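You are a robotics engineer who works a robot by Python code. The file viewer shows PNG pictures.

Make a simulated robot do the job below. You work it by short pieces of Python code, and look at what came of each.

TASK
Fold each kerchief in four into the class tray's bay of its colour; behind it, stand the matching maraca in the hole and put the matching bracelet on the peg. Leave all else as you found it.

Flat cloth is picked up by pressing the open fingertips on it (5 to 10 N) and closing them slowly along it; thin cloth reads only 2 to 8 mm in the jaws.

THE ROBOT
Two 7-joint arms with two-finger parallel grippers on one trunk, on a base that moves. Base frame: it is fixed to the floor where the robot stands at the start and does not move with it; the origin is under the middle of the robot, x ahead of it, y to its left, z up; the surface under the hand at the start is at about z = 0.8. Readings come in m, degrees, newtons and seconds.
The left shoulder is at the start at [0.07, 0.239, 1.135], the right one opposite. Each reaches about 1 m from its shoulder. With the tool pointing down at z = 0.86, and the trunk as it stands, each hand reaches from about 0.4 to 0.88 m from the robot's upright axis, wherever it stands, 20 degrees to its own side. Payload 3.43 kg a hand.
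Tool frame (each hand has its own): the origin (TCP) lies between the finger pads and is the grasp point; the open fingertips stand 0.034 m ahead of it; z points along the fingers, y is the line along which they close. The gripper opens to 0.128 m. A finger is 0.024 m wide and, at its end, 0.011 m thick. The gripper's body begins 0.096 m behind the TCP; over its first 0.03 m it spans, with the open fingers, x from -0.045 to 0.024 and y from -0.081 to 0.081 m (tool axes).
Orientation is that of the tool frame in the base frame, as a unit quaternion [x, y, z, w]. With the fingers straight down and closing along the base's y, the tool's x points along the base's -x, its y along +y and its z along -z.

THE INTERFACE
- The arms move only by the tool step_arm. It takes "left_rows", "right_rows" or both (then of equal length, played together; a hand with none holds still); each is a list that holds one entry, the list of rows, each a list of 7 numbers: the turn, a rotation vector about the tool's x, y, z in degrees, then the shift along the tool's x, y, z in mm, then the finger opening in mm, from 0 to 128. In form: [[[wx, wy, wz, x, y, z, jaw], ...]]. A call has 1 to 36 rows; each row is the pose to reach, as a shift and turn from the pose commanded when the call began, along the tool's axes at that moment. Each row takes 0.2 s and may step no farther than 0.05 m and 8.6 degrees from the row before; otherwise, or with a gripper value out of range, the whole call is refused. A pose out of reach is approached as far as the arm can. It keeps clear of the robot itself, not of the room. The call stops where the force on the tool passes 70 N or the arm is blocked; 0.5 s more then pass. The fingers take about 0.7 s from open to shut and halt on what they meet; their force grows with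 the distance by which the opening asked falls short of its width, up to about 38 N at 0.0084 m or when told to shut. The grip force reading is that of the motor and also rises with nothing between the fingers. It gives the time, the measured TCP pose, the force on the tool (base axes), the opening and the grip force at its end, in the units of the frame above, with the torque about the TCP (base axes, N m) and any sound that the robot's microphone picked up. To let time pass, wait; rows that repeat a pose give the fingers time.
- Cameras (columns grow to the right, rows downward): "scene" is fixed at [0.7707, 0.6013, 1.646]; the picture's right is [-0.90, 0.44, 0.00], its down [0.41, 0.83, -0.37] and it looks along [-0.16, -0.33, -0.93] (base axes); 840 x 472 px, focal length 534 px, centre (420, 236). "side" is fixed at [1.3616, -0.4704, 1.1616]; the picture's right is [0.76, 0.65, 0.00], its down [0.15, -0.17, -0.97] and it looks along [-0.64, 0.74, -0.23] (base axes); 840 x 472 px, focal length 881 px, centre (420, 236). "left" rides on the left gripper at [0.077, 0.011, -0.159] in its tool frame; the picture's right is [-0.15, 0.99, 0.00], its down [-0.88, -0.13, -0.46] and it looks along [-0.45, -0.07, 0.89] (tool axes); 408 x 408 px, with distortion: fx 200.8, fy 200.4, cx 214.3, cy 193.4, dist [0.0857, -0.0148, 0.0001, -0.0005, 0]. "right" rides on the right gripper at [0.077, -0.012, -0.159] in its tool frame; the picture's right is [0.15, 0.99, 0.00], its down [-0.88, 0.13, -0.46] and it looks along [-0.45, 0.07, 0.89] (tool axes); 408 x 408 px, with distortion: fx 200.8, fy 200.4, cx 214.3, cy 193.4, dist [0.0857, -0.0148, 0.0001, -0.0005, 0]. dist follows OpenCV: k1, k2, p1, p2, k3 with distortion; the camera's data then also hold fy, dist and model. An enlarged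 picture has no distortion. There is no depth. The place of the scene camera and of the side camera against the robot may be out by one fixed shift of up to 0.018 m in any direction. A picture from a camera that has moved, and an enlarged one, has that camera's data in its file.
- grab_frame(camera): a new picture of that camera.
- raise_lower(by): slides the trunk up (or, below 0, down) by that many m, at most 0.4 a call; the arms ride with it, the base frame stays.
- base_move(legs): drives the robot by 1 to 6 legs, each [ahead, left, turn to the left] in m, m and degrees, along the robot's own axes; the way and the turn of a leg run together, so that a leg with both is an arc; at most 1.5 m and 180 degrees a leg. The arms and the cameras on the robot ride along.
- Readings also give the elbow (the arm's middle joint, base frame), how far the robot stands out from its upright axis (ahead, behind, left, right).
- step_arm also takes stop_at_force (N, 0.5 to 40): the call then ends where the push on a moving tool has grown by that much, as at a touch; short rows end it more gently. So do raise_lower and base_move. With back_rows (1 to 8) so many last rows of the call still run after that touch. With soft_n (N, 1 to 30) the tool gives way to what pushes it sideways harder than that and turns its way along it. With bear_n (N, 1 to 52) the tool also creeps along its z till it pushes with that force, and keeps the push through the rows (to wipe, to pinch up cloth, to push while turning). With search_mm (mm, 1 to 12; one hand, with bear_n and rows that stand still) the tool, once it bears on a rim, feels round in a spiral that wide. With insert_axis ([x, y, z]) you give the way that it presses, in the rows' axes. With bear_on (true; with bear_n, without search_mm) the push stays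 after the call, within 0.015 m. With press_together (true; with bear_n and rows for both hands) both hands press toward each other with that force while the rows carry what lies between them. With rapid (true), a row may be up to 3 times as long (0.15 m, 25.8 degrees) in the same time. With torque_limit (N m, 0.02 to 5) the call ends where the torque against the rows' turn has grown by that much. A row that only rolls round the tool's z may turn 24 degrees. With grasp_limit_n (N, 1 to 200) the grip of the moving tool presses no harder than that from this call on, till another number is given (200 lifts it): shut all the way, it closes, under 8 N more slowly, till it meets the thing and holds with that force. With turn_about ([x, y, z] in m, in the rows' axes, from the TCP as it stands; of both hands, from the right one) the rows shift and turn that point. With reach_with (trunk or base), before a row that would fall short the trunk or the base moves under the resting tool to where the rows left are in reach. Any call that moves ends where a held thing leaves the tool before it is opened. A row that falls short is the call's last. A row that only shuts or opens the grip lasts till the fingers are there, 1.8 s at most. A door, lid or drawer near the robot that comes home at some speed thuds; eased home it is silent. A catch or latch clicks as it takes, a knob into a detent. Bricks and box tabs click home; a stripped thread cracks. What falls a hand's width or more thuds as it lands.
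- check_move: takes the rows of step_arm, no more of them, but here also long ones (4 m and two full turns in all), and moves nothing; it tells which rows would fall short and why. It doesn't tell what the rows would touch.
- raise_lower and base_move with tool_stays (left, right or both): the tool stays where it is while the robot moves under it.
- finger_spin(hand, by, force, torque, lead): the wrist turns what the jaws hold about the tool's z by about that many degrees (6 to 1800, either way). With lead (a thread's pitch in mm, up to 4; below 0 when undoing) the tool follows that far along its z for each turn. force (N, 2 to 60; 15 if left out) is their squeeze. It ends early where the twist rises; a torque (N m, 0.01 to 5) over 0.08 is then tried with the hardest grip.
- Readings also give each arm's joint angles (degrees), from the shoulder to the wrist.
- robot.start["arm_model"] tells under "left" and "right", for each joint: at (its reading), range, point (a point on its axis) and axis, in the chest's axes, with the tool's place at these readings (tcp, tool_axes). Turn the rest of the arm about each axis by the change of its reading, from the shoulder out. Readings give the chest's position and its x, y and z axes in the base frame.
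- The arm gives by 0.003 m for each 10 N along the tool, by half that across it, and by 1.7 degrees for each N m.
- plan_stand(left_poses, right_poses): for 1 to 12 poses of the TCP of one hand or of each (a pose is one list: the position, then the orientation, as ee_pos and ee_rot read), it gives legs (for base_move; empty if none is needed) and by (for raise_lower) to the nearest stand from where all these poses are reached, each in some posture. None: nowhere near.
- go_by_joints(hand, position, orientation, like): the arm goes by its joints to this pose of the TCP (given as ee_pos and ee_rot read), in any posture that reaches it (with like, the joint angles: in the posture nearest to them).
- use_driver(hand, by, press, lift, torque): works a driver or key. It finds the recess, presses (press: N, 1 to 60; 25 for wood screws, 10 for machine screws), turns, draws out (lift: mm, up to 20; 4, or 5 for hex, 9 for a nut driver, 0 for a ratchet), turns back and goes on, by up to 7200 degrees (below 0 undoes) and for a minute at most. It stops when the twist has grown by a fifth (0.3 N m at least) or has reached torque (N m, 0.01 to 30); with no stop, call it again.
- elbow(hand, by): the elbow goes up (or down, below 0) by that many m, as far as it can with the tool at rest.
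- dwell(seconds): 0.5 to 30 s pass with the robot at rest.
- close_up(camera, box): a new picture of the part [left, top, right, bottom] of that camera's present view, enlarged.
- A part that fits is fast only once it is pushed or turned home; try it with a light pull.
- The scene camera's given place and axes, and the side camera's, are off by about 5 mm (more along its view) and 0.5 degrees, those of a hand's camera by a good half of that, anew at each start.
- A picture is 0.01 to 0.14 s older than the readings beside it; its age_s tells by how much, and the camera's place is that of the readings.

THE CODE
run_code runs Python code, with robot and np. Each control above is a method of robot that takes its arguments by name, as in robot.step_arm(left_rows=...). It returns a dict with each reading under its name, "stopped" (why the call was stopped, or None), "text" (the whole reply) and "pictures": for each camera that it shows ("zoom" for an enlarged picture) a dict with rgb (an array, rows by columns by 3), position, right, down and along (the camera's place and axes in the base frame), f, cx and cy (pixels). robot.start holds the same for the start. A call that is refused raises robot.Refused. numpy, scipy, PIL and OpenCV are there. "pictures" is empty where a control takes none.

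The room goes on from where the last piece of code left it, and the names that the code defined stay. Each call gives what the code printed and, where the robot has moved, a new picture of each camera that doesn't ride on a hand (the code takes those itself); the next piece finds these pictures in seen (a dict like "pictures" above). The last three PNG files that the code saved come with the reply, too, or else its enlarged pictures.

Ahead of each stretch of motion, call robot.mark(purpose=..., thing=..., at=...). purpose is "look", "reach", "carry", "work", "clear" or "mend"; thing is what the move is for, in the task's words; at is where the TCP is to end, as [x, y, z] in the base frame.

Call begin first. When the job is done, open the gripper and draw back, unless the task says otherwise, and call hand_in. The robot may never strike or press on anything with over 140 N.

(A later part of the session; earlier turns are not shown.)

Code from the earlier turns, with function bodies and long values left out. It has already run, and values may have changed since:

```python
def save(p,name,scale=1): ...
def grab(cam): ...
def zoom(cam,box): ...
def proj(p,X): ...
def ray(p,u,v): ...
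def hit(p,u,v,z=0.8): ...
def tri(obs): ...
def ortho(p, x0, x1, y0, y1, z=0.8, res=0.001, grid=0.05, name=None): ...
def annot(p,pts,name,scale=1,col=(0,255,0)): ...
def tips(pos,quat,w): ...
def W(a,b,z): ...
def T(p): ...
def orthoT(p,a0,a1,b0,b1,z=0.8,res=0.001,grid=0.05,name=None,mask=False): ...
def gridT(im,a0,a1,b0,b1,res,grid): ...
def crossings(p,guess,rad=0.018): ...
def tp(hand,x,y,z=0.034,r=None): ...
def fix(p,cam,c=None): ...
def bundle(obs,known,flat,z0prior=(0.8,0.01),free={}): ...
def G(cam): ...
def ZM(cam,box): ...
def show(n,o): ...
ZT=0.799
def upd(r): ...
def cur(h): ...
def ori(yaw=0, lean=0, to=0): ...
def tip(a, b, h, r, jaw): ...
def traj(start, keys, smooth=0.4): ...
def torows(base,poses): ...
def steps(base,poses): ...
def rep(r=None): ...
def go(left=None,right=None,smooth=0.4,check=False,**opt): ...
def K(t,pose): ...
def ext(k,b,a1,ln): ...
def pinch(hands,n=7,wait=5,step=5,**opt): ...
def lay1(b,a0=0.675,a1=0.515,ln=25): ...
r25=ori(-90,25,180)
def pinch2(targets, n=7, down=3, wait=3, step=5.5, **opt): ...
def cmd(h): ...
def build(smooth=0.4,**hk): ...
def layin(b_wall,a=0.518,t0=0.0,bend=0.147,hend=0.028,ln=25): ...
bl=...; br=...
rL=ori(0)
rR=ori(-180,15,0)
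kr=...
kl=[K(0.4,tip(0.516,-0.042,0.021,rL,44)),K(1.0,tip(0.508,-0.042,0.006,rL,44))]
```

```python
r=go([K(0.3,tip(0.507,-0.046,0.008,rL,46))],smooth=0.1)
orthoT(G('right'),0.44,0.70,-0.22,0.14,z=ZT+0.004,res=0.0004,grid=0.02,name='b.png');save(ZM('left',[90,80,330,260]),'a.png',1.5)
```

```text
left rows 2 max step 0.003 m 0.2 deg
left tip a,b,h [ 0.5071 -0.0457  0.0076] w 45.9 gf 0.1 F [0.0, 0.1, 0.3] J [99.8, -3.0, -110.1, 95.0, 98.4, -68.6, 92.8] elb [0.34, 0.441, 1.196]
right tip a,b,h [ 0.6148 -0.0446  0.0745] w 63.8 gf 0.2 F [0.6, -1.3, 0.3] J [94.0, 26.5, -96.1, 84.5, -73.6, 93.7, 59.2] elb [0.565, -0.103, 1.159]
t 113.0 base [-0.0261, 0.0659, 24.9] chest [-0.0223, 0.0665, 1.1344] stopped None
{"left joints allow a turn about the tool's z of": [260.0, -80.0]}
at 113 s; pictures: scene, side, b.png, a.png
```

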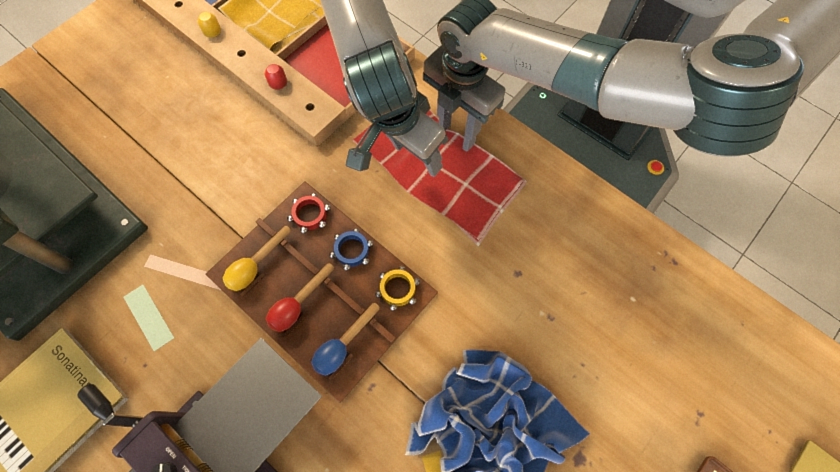

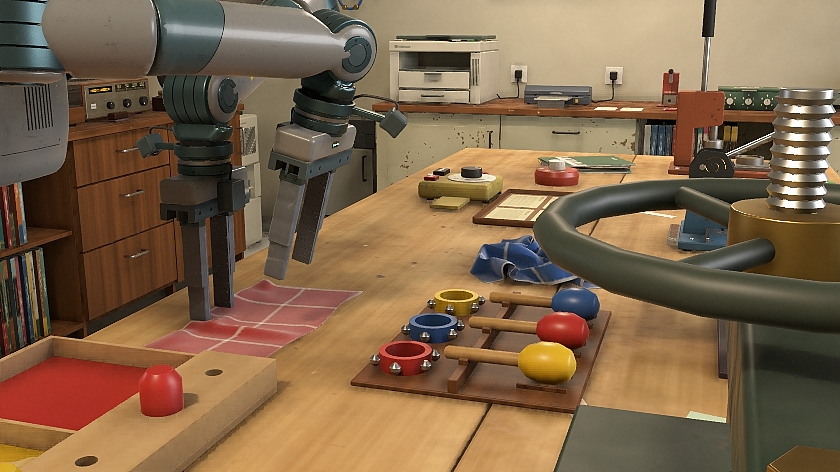

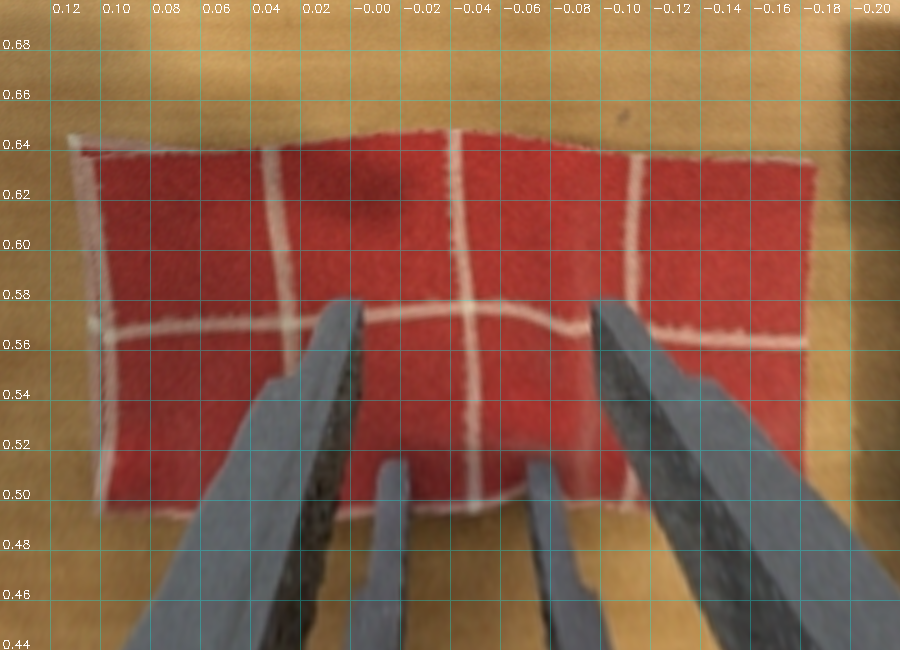

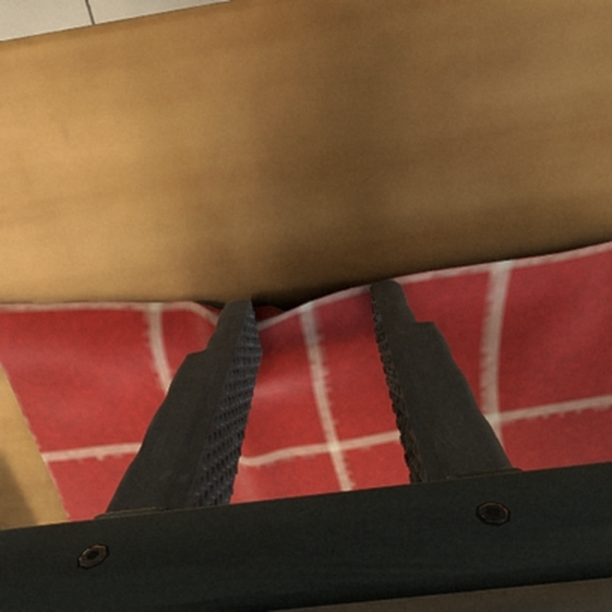

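```python
r=pinch2({'left':tip(0.5068,-0.0465,0.0076,rL,46)},n=6,down=0,wait=4)
save(ZM('left',[90,80,330,260]),'a.png',1.5)
orthoT(G('right'),0.44,0.70,-0.22,0.14,z=ZT+0.004,res=0.0004,grid=0.02,name='b.png');save(ZM('side',[80,230,420,400]),'c.png')
```

```text
left tip a,b,h [ 0.5065 -0.0476  0.0019] w 7.8 gf 4.9 F [0.2, 1.1, 6.6] J [99.2, -3.6, -110.3, 94.6, 97.5, -68.9, 93.3] elb [0.342, 0.437, 1.192]
right tip a,b,h [ 0.6147 -0.0444  0.0748] w 63.8 gf 0.0 F [0.6, -1.1, 0.3] J [94.0, 26.5, -96.1, 84.4, -73.6, 93.7, 59.2] elb [0.565, -0.103, 1.159]
t 120.8 base [-0.0261, 0.0659, 24.9] chest [-0.0229, 0.0666, 1.1345] stopped None
{"left joints allow a turn about the tool's z of": [260.0, -80.0]}
at 121 s; pictures: scene, side, a.png, b.png, c.png
```

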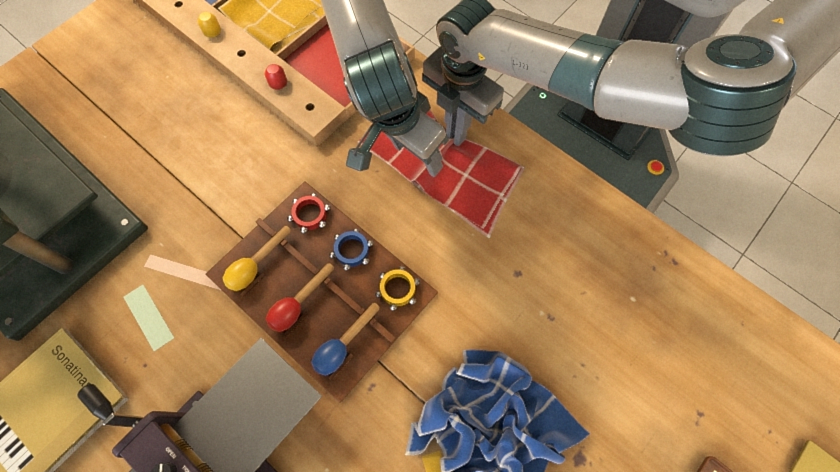

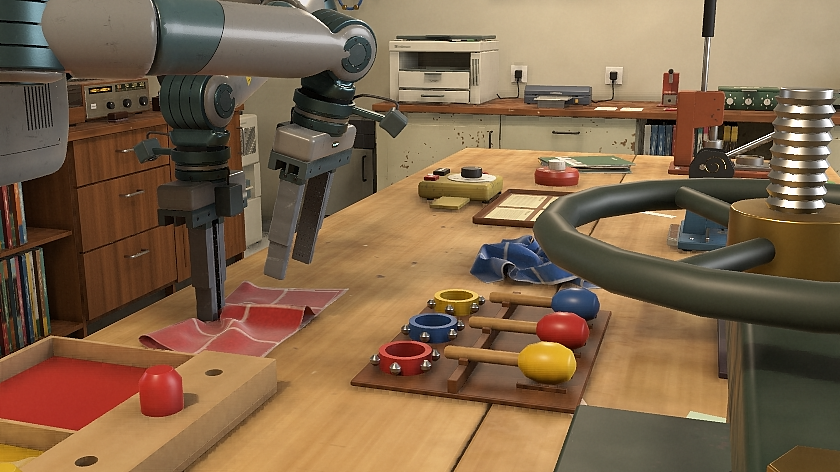

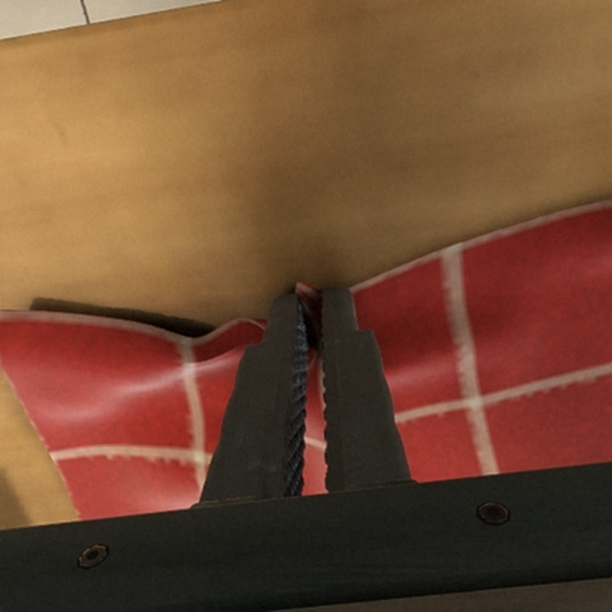

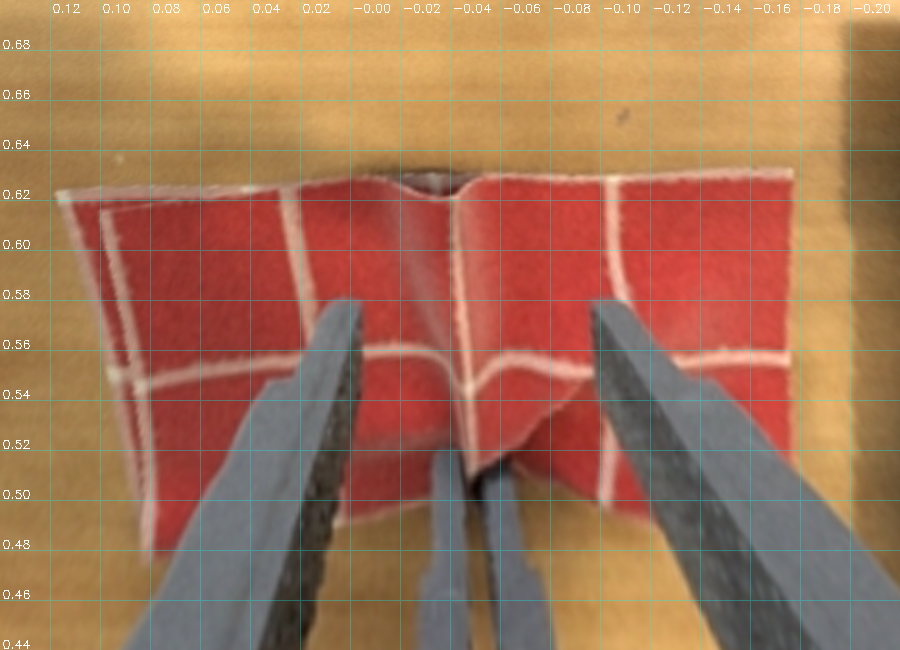

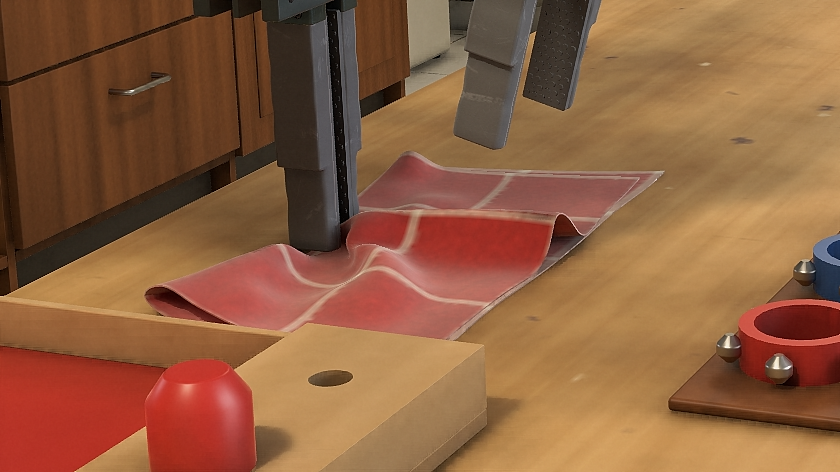

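```python
r=upd(robot.step_arm(left_rows=[[[0,0,0,0,0,-1.5,0]]]));rep(r)
save(ZM('left',[150,110,290,250]),'a.png',1.5)
```

```text
left tip a,b,h [ 0.5063 -0.0475  0.002 ] w 7.8 gf 5.1 F [0.8, 1.1, 4.4] J [99.2, -3.6, -110.3, 94.6, 97.6, -68.9, 93.3] elb [0.342, 0.437, 1.192]
right tip a,b,h [ 0.6148 -0.0444  0.0746] w 63.8 gf 0.1 F [0.5, -1.4, 0.2] J [94.0, 26.5, -96.1, 84.4, -73.6, 93.7, 59.2] elb [0.565, -0.103, 1.159]
t 121.2 base [-0.0261, 0.066, 24.9] chest [-0.0226, 0.0666, 1.1344] stopped None
{"left joints allow a turn about the tool's z of": [260.0, -80.0]}
at 121 s; pictures: scene, side, a.png
```

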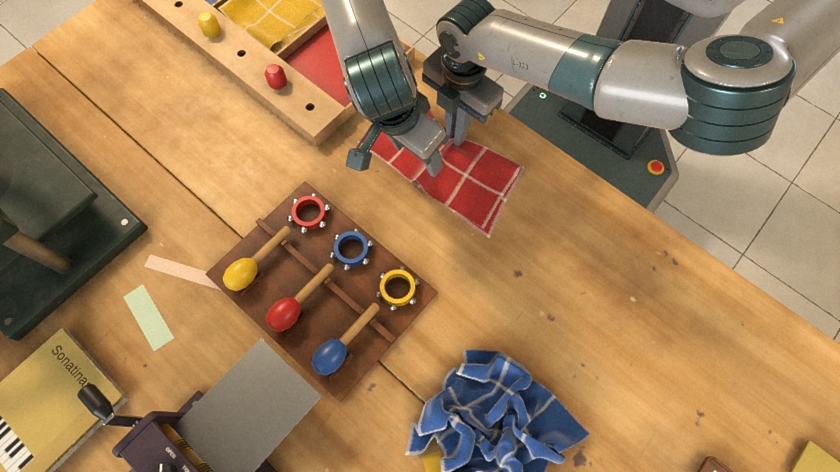

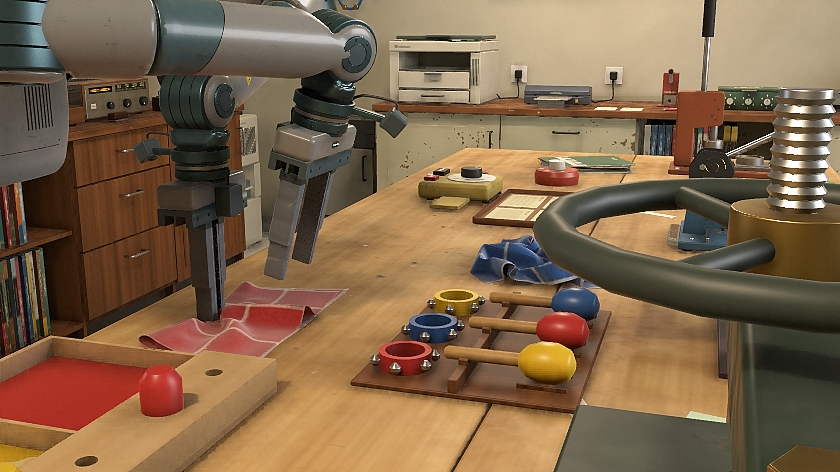

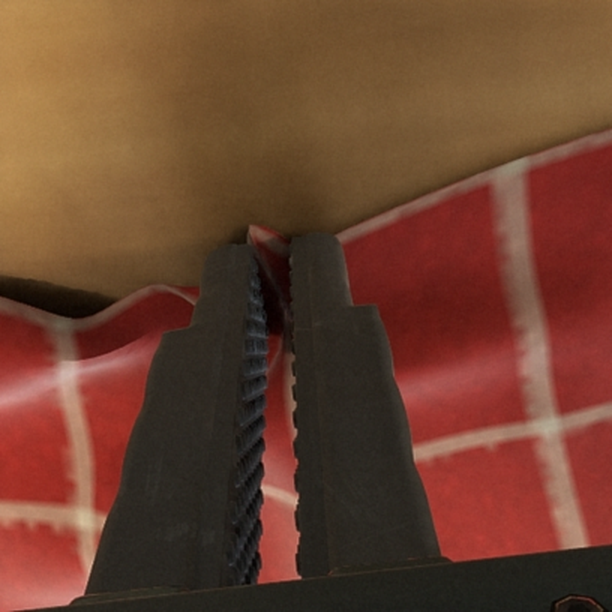

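```python
kl=[K(0.3,tip(0.507,-0.0475,0.012,rL,0)),K(1.3,tip(0.515,-0.0465,0.052,ori(0,18,180),0))]
robot.mark(purpose='work',thing='red kerchief',at=kl[-1][1].round(3).tolist())
r=go(kl)
save(ZM('left',[60,60,360,260]),'a.png',1.8)
save(ZM('right',[80,90,360,290]),'b.png',1.8);save(ZM('side',[110,240,370,380]),'c.png')
```

```text
left rows 9 max step 0.008 m 3.6 deg
left tip a,b,h [ 0.5145 -0.0457  0.0527] w 1.9 gf 25.3 F [0.1, 0.0, -1.4] J [108.6, -5.3, -111.9, 107.2, 83.7, -68.4, 111.9] elb [0.333, 0.419, 1.259]
right tip a,b,h [ 0.6148 -0.0445  0.0745] w 63.8 gf 0.2 F [0.8, -1.4, 0.3] J [93.9, 26.5, -96.1, 84.4, -73.7, 93.6, 59.2] elb [0.565, -0.103, 1.159]
t 123.4 base [-0.0261, 0.0659, 24.9] chest [-0.0224, 0.0665, 1.1354] stopped None
{"left joints allow a turn about the tool's z of": [280.0, -60.0]}
at 124 s; pictures: scene, side, a.png, b.png, c.png
```

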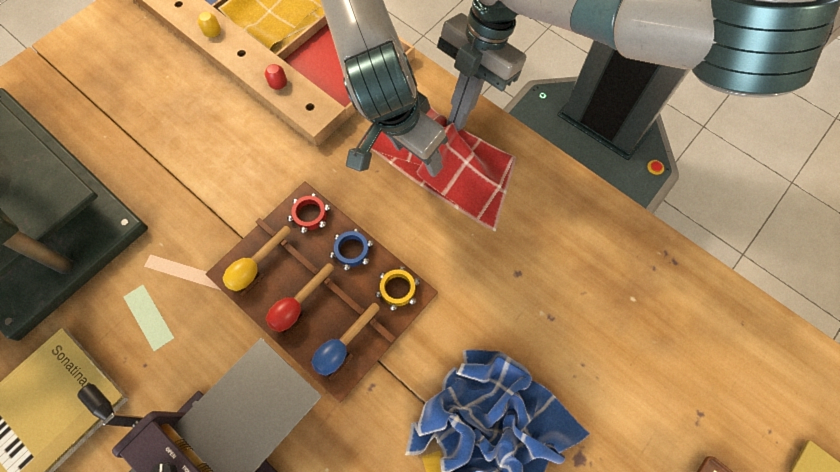

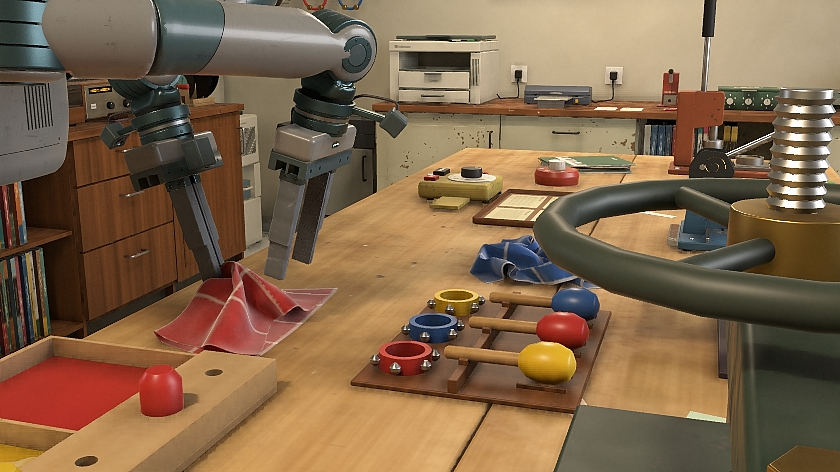

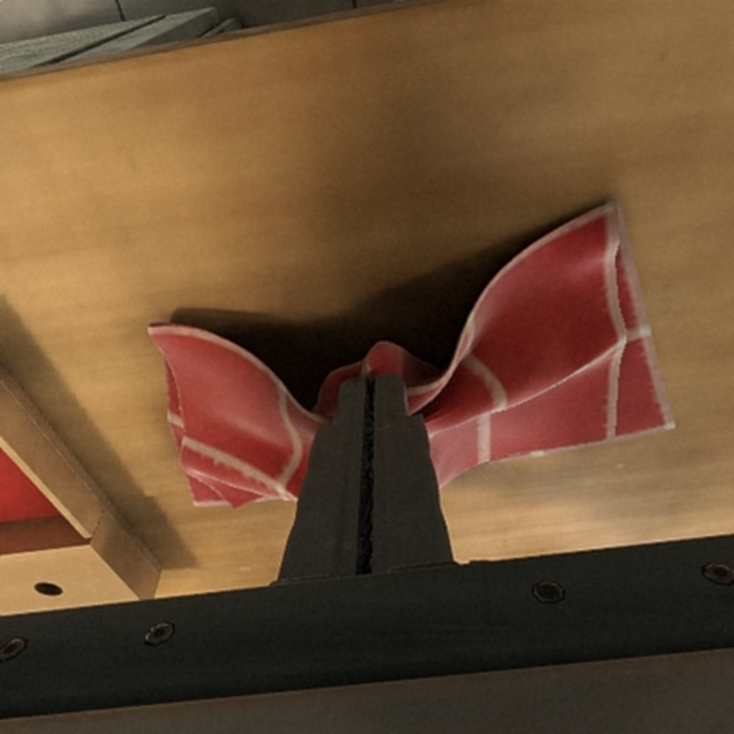

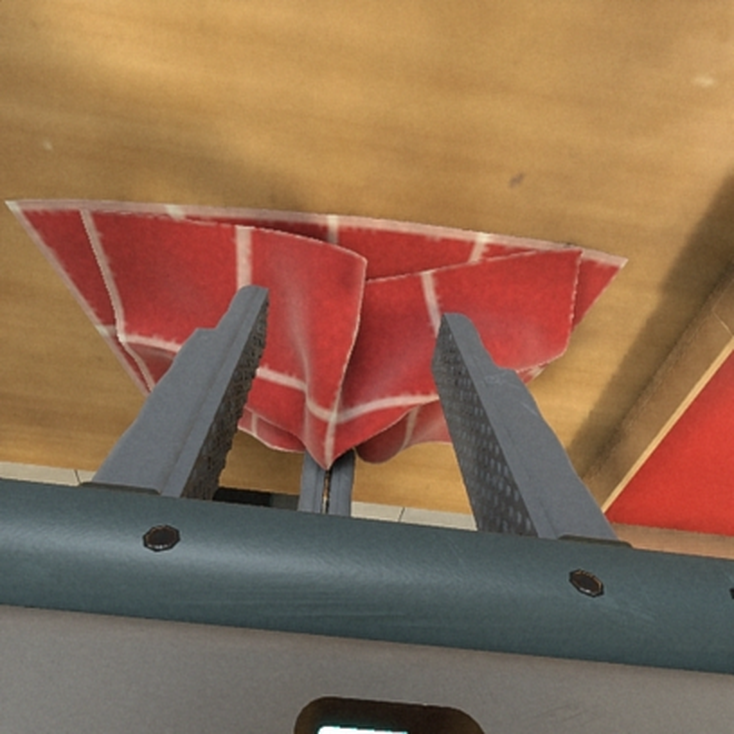

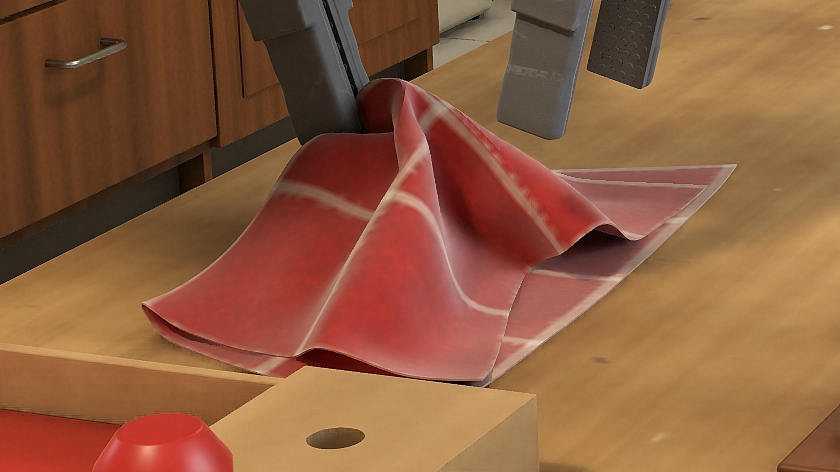

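```python
kl=[K(1.2,tip(0.503,-0.047,0.012,rL,0)),K(1.4,tip(0.502,-0.047,0.005,rL,0))]
robot.mark(purpose='mend',thing='red kerchief',at=kl[-1][1].round(3).tolist())
r=go(kl,smooth=0.2)
save(ZM('left',[60,60,360,260]),'a.png',1.8)
save(ZM('right',[80,90,360,290]),'b.png',1.8);save(ZM('side',[110,240,370,380]),'c.png')
```

```text
left rows 8 max step 0.007 m 2.9 deg
left tip a,b,h [ 0.5016 -0.0471  0.0051] w 1.9 gf 25.3 F [0.3, 0.0, 0.3] J [99.9, -3.5, -110.6, 95.9, 97.7, -68.2, 94.4] elb [0.3409, 0.438, 1.198]
right tip a,b,h [ 0.6149 -0.0445  0.0745] w 63.8 gf 0.1 F [0.8, -1.5, 0.0] J [93.9, 26.5, -96.1, 84.5, -73.7, 93.6, 59.2] elb [0.565, -0.103, 1.159]
t 125.9 base [-0.0261, 0.0659, 24.9] chest [-0.0223, 0.0666, 1.1355] stopped None
{"left joints allow a turn about the tool's z of": [260.0, -80.0]}
at 126 s; pictures: scene, side, a.png, b.png, c.png
```

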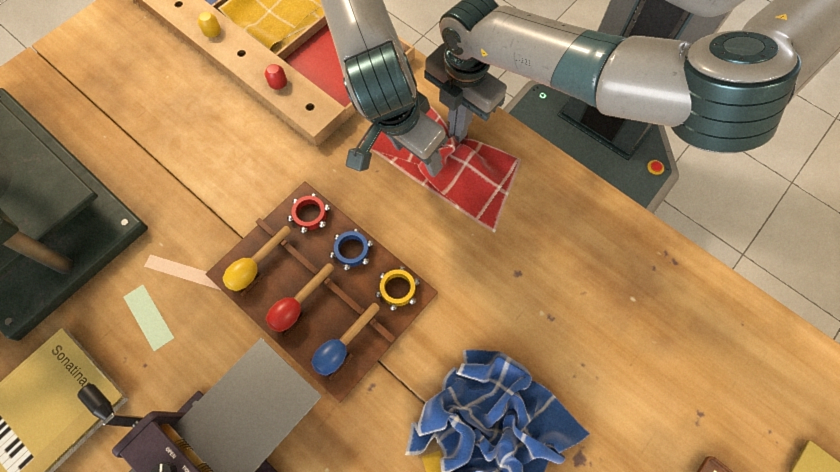

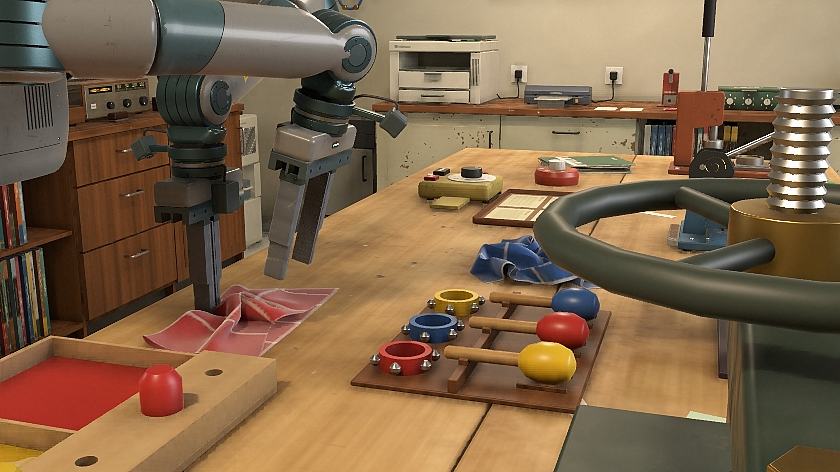

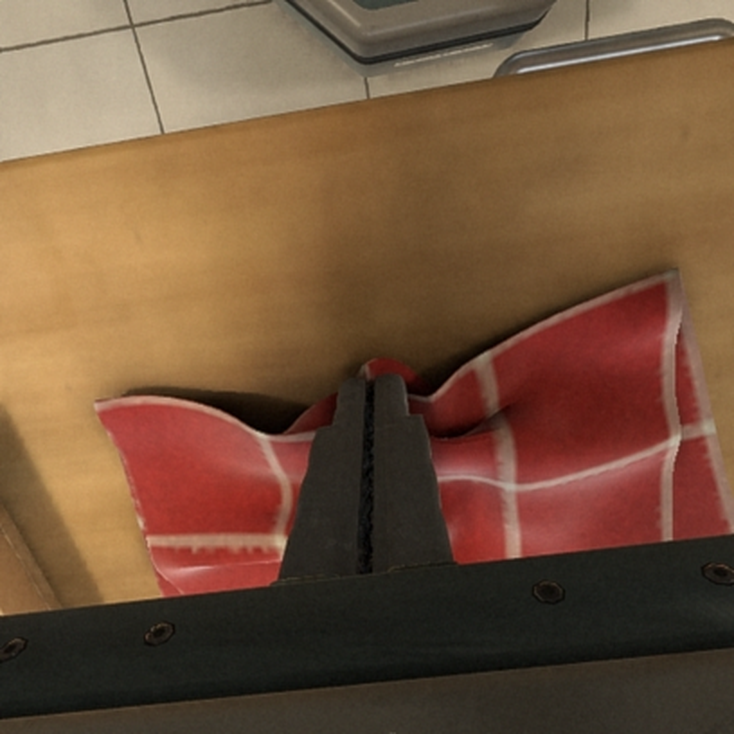

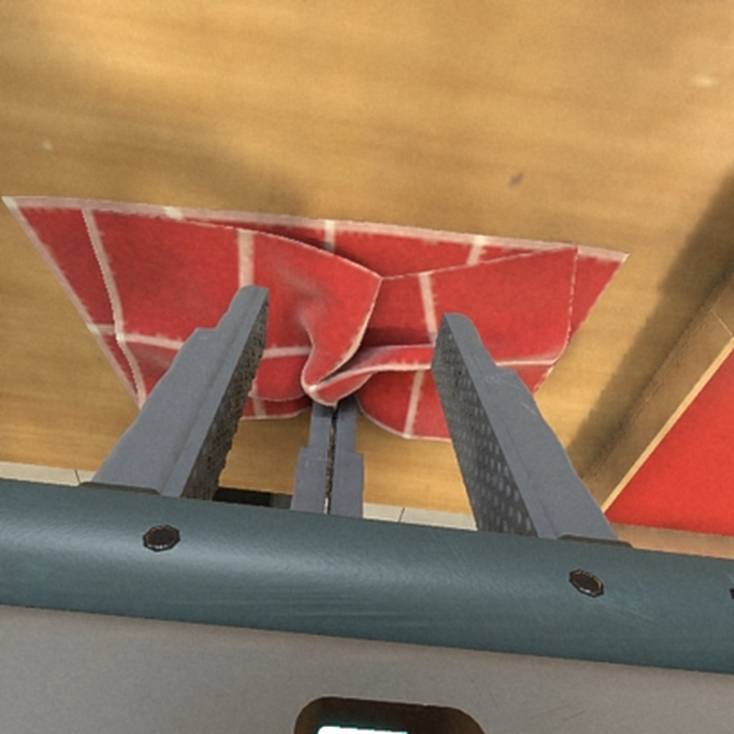

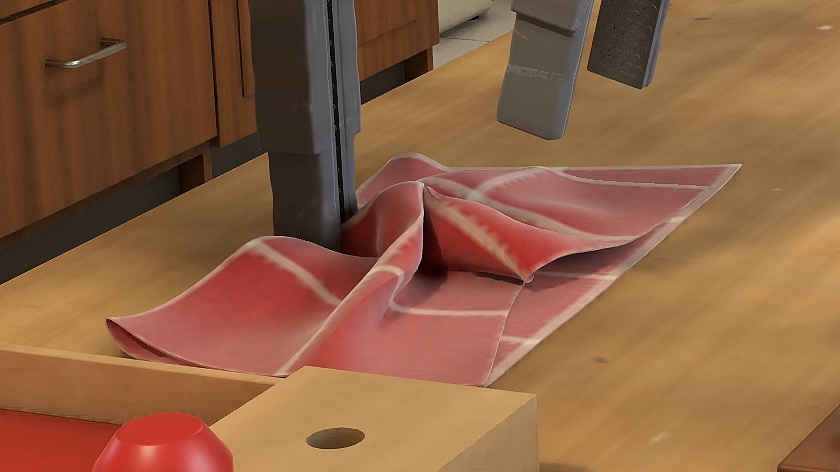

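```python
r20=ori(-90,20,180)
kl=[K(0.5,tip(0.5016,-0.047,0.005,rL,40)),K(1.0,tip(0.498,-0.045,0.05,rL,40)),K(1.6,tip(0.49,0.01,0.065,ori(-15,2,180),40)),K(3.6,tip(0.48,0.06,0.06,r20,40))]
kr=[K(0.9,tip(0.61,-0.11,0.085,ori(-175,10,0),55)),K(1.6,tip(0.58,-0.15,0.085,ori(-155,5,0),48)),K(3.6,tip(0.50,-0.14,0.06,r20,40))]
go(kl,kr,check=True)
r=go(kl,kr)
zsR=ZM('scene',[330,80,560,260]); zlR=ZM('left',[60,60,360,260]); zrR=ZM('right',[60,0,360,260]); zdR=ZM('side',[110,240,370,380])
save(zlR,'a.png',1.8);save(zrR,'b.png',1.8);save(zdR,'c.png')
```

```text
left rows 20 max step 0.019 m 7.7 deg
right rows 20 max step 0.015 m 6.9 deg
every row is in reach
left rows 20 max step 0.019 m 7.7 deg
right rows 20 max step 0.015 m 6.9 deg
left tip a,b,h [0.4807 0.0602 0.0603] w 39.0 gf 0.0 F [1.0, 0.2, -1.1] J [110.9, 6.9, -114.1, 126.8, 75.4, -69.8, 30.6] elb [0.294, 0.502, 1.276]
right tip a,b,h [ 0.4994 -0.1394  0.0604] w 41.0 gf 0.0 F [0.2, -0.4, -0.3] J [95.2, 51.5, -100.7, 141.2, -113.4, 84.5, 3.6] elb [0.533, -0.286, 1.156]
t 130.5 base [-0.0261, 0.0659, 24.9] chest [-0.0232, 0.0661, 1.1357] stopped None
{"left joints allow a turn about the tool's z of": [210.0, -160.0], "right joints allow a turn about the tool's z of": [180.0, -190.0]}
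at 130 s; pictures: scene, side, a.png, b.png, c.png
```

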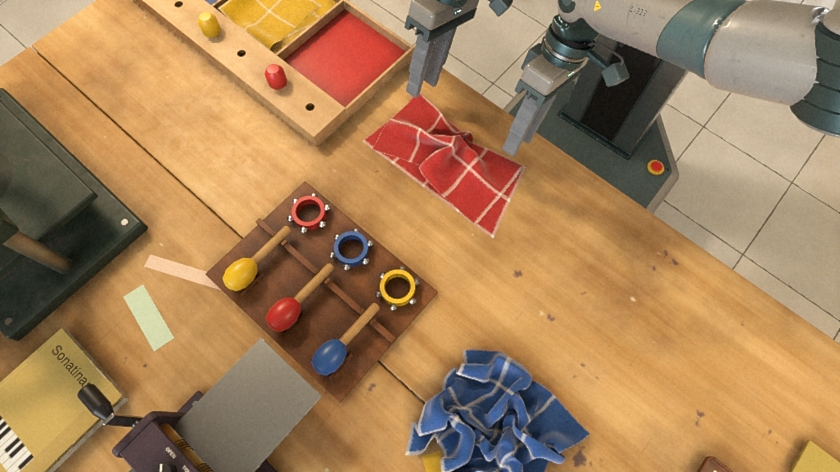

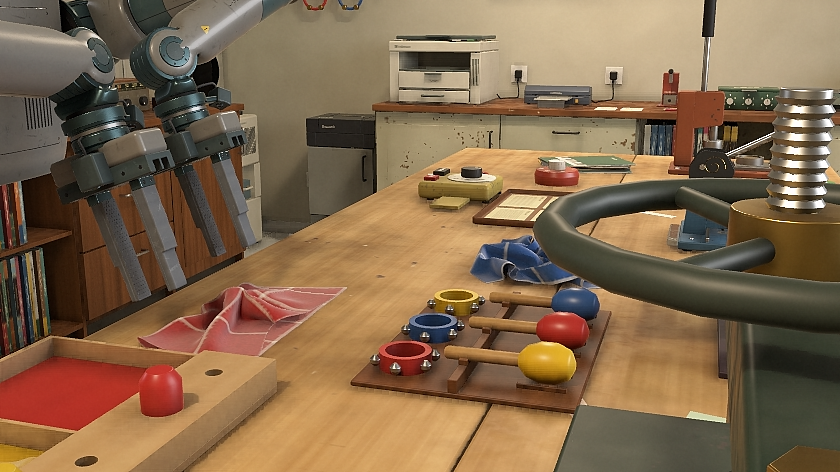

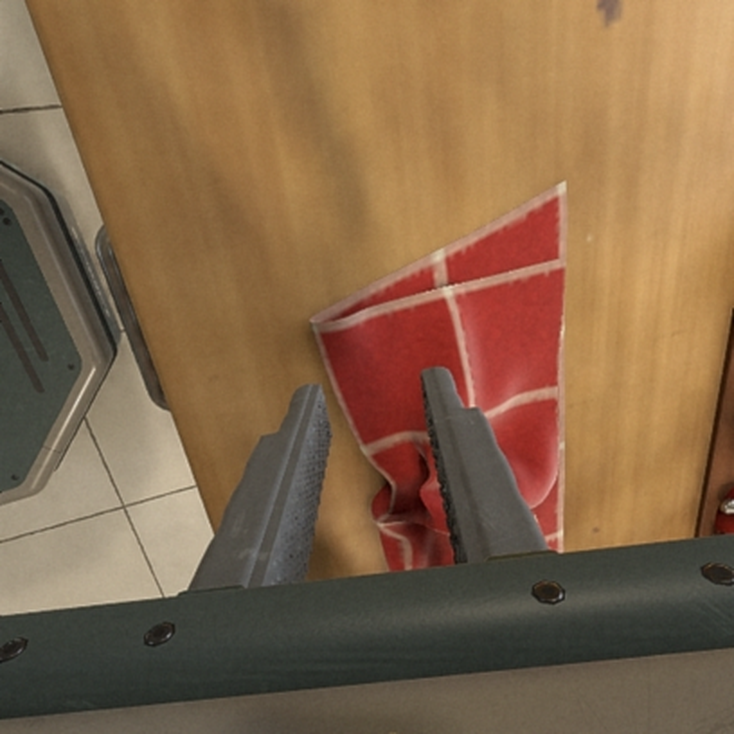

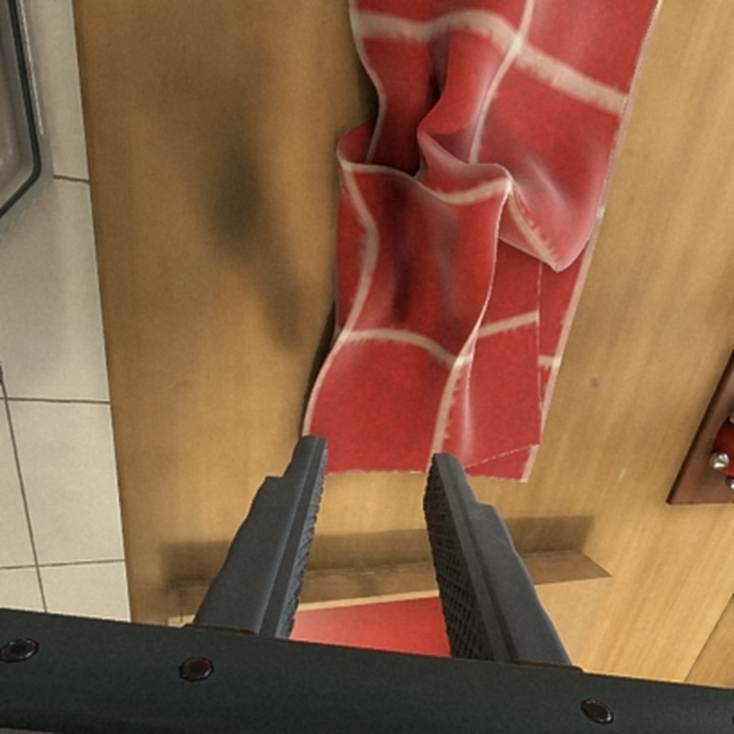

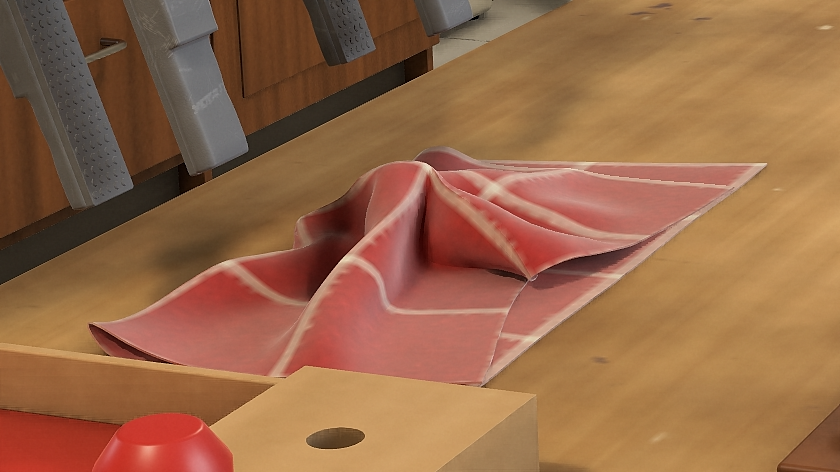

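```python
save(zsR,'a.png',1.5)
PLq=show('left quarter',[(zlR,364/1.8,450/1.8),(zrR,352/1.8,28/1.8)])
PRq=show('right quarter',[(zdR,229,263),(zrR,343/1.8,335/1.8)])
PLc=show('left corner',[(zlR,314/1.8,322/1.8),(zdR,447,148)])
orthoT(zsR,0.44,0.68,-0.22,0.14,z=ZT+0.018,res=0.0004,grid=0.02,name='b.png')
orthoT(zrR,0.44,0.68,-0.22,0.14,z=ZT+0.018,res=0.0004,grid=0.02,name='c.png')
```

```text
left quarter [0.4893 0.0077 0.7965] [0.0005, 0.0005]
right quarter [ 0.4946 -0.0956  0.8132] [0.0008, 0.0008]
left corner [0.479  0.0878 0.8043] [0.006, 0.006]
at 130 s; pictures: a.png, b.png, c.png
```

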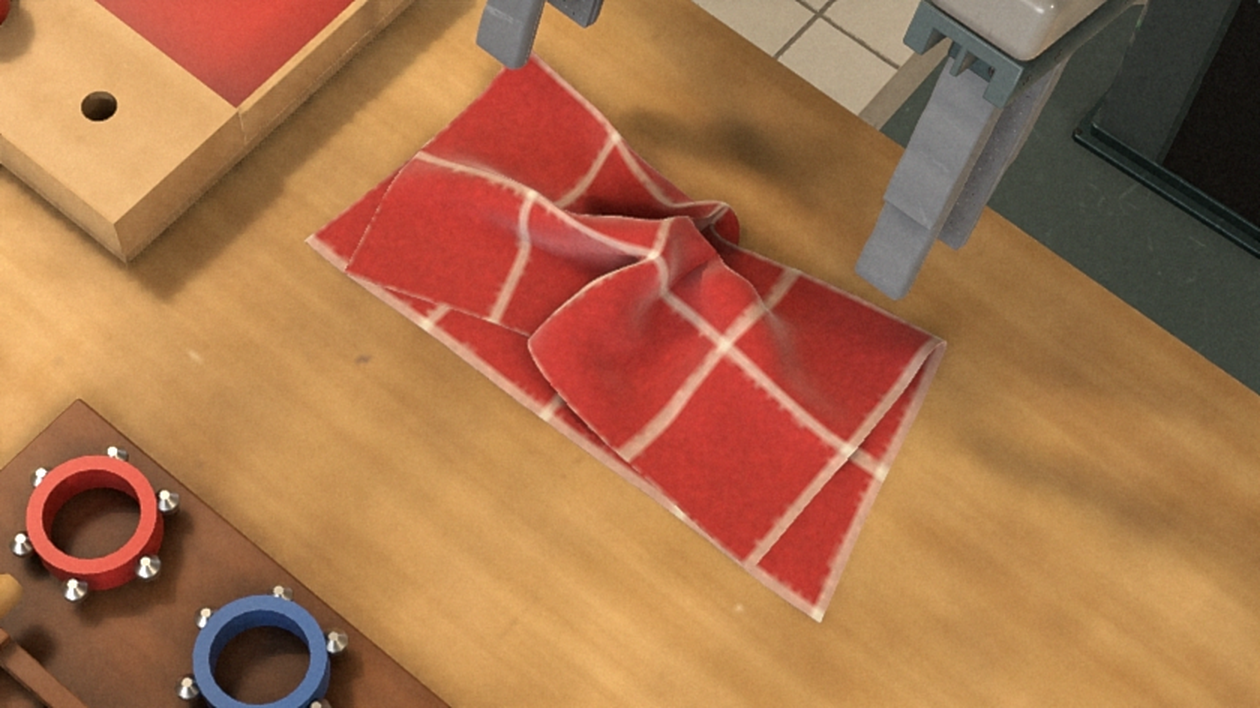

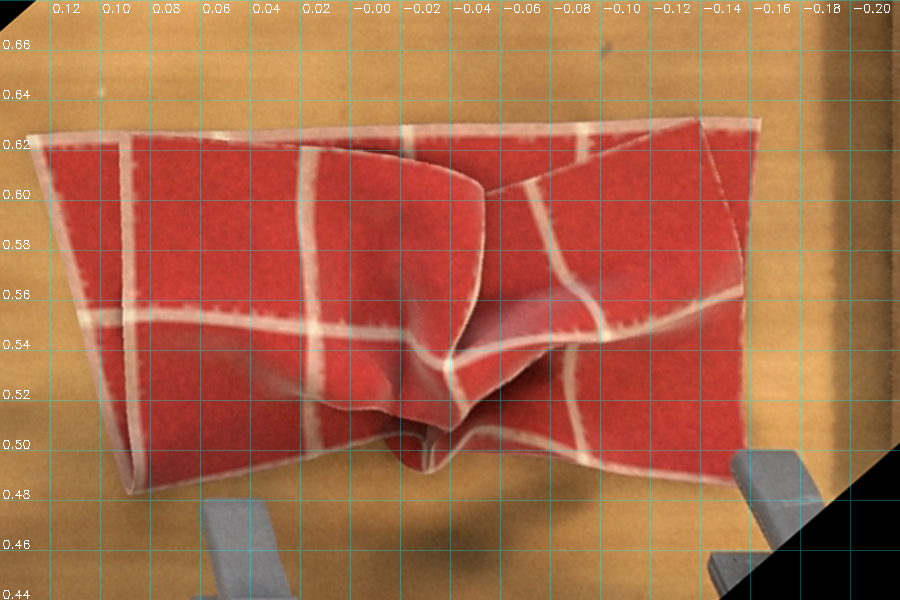

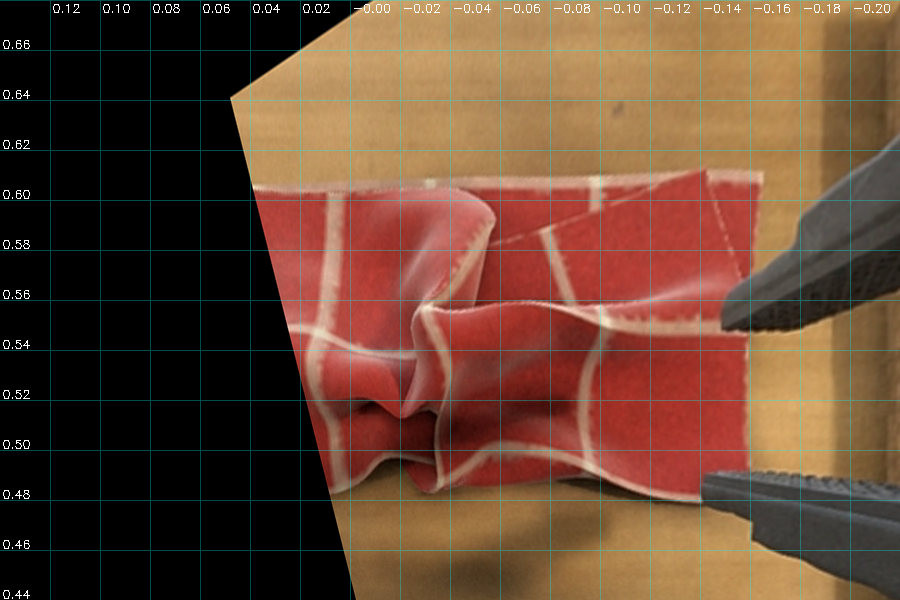

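```python
from scipy.spatial import cKDTree
def boxpts(x0,x1,y0,y1,z0,z1,s=0.005):
    g=[np.linspace(a,b,max(2,int(np.ceil((b-a)/s))+1)) for a,b in((x0,x1),(y0,y1),(z0,z1))]
    P=np.stack(np.meshgrid(*g,indexing='ij'),-1); m=np.ones(P.shape[:3],bool); m[1:-1,1:-1,1:-1]=False
    return P[m]
ang=np.linspace(0,2*np.pi,40,endpoint=False)
cyl=np.array([[0.043*np.cos(t),0.043*np.sin(t),z] for t in ang for z in np.linspace(-0.205,-0.15,10)])
sph=np.array([[0.058*np.cos(t)*np.sin(u),0.058*np.sin(t)*np.sin(u),-0.236+0.058*np.cos(u)] for t in ang for u in np.linspace(0.1,3.04,20)])
BODY=np.vstack([boxpts(-.024,.024,-.068,.068,-.15,-.096),boxpts(-.045,-.02,-.018,.018,-.145,-.10),cyl,sph,boxpts(.045,.105,-.03,.03,-.195,-.145)])
def hand_pts(pose):
    w=max(pose[2],2)/2000
    F=np.vstack([boxpts(-.012,.012,w,w+.011,0,.034,.003),boxpts(-.012,.012,w,w+.018,-.096,0)]);F=np.vstack([F,F*[1,-1,1]])
    return pose[0]+pose[1].apply(F),pose[0]+pose[1].apply(BODY)
def clear(pl,pr):
    Fl,Bl=hand_pts(pl);Fr,Br=hand_pts(pr)
    df=cKDTree(Fl).query(Fr)[0].min()
    db=min(cKDTree(Bl).query(np.vstack([Fr,Br]))[0].min(),cKDTree(Fl).query(Br)[0].min())
    return round(df,3),round(db,3)
def clear_path(kl,kr,smooth=0.4,sl=None,sr=None):
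    a=traj(sl or cmd('left'),kl,smooth) if kl else [sl or cmd('left')];b=traj(sr or cmd('right'),kr,smooth) if kr else [sr or cmd('right')]
    n=max(len(a),len(b));a+=[a[-1]]*(n-len(a));b+=[b[-1]]*(n-len(b))
    c=np.array([clear(x,y) for x,y in zip(a,b)]);print('min clearance fingers %.3f (row %d) bodies %.3f (row %d)'%(c[:,0].min(),c[:,0].argmin()+1,c[:,1].min(),c[:,1].argmin()+1))
def ori2(yaw,la=0,lb=0):
    # lean la toward +A and lb toward +B (degrees)
    m=np.hypot(la,lb);return ori(yaw,m,np.degrees(np.arctan2(lb,la)))
for lb in (0,4,6,8):
    print(lb,clear(tip(0.491,0.030,0.002,ori2(-81,-3,lb),32),tip(0.493,-0.117,0.002,ori2(-99,-3,-lb),32)))
print(clear(tip(0.491,0.030,0.002,ori2(-81,-3,0),32),tip(0.507,-0.117,0.008,ori2(-99,-3,-15),0)))
print(clear(cmd('left'),tip(0.493,-0.117,0.002,ori2(-99,-3,0),32)))
for L_,sep in((25,.031),(28,.031),(28,.04),(30,.035)):
    print(L_,sep,clear(tip(0.55,sep/2,0.16,ori2(0,0,L_),0),tip(0.55,-sep/2,0.16,ori2(-180,0,-L_),0)))
```

```text
0 (np.float64(0.113), np.float64(0.001))
4 (np.float64(0.115), np.float64(0.017))
6 (np.float64(0.115), np.float64(0.03))
8 (np.float64(0.115), np.float64(0.043))
(np.float64(0.121), np.float64(0.044))
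(np.float64(0.148), np.float64(0.03))
25 0.031 (np.float64(0.009), np.float64(0.018))
28 0.031 (np.float64(0.01), np.float64(0.033))
28 0.04 (np.float64(0.019), np.float64(0.042))
30 0.035 (np.float64(0.014), np.float64(0.047))
at 130 s; pictures: none, as the robot has not moved
```

```python
oL=ori2(-81,-2,5); oR=ori2(-99,-2,-5)
kl=[K(0.9,tip(0.489,0.036,0.03,oL,33)),K(1.4,tip(0.4895,0.033,0.006,oL,33))]
kr=[K(0.9,tip(0.491,-0.122,0.035,oR,33)),K(1.4,tip(0.491,-0.120,0.006,oR,33))]
clear_path(kl,kr);go(kl,kr,check=True)
robot.mark(purpose='mend',thing='red kerchief',at=kr[-1][1].round(3).tolist())
r=go(kl,kr)
save(ZM('left',[130,90,290,230]),'a.png',1.5);save(ZM('right',[130,90,290,230]),'b.png',1.5);save(ZM('side',[110,240,370,380]),'c.png')
```

```text
min clearance fingers 0.121 (row 8) bodies 0.030 (row 8)
left rows 9 max step 0.009 m 4.6 deg
right rows 9 max step 0.011 m 4.7 deg
every row is in reach
left rows 9 max step 0.009 m 4.6 deg
right rows 9 max step 0.011 m 4.7 deg
left tip a,b,h [0.4894 0.0326 0.0061] w 33.1 gf 0.2 F [0.2, -0.2, 0.2] J [101.3, 9.7, -112.5, 111.8, 89.8, -62.4, 18.0] elb [0.3, 0.528, 1.207]
right tip a,b,h [ 0.4912 -0.1197  0.0064] w 33.9 gf 0.0 F [0.1, -0.1, -0.3] J [90.2, 50.0, -100.8, 127.7, -97.8, 76.2, -0.7] elb [0.538, -0.276, 1.13]
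t 132.7 base [-0.0261, 0.0659, 24.9] chest [-0.023, 0.0662, 1.1344] stopped None
{"left joints allow a turn about the tool's z of": [180.0, -150.0], "right joints allow a turn about the tool's z of": [170.0, -170.0]}
at 133 s; pictures: scene, side, a.png, b.png, c.png
```

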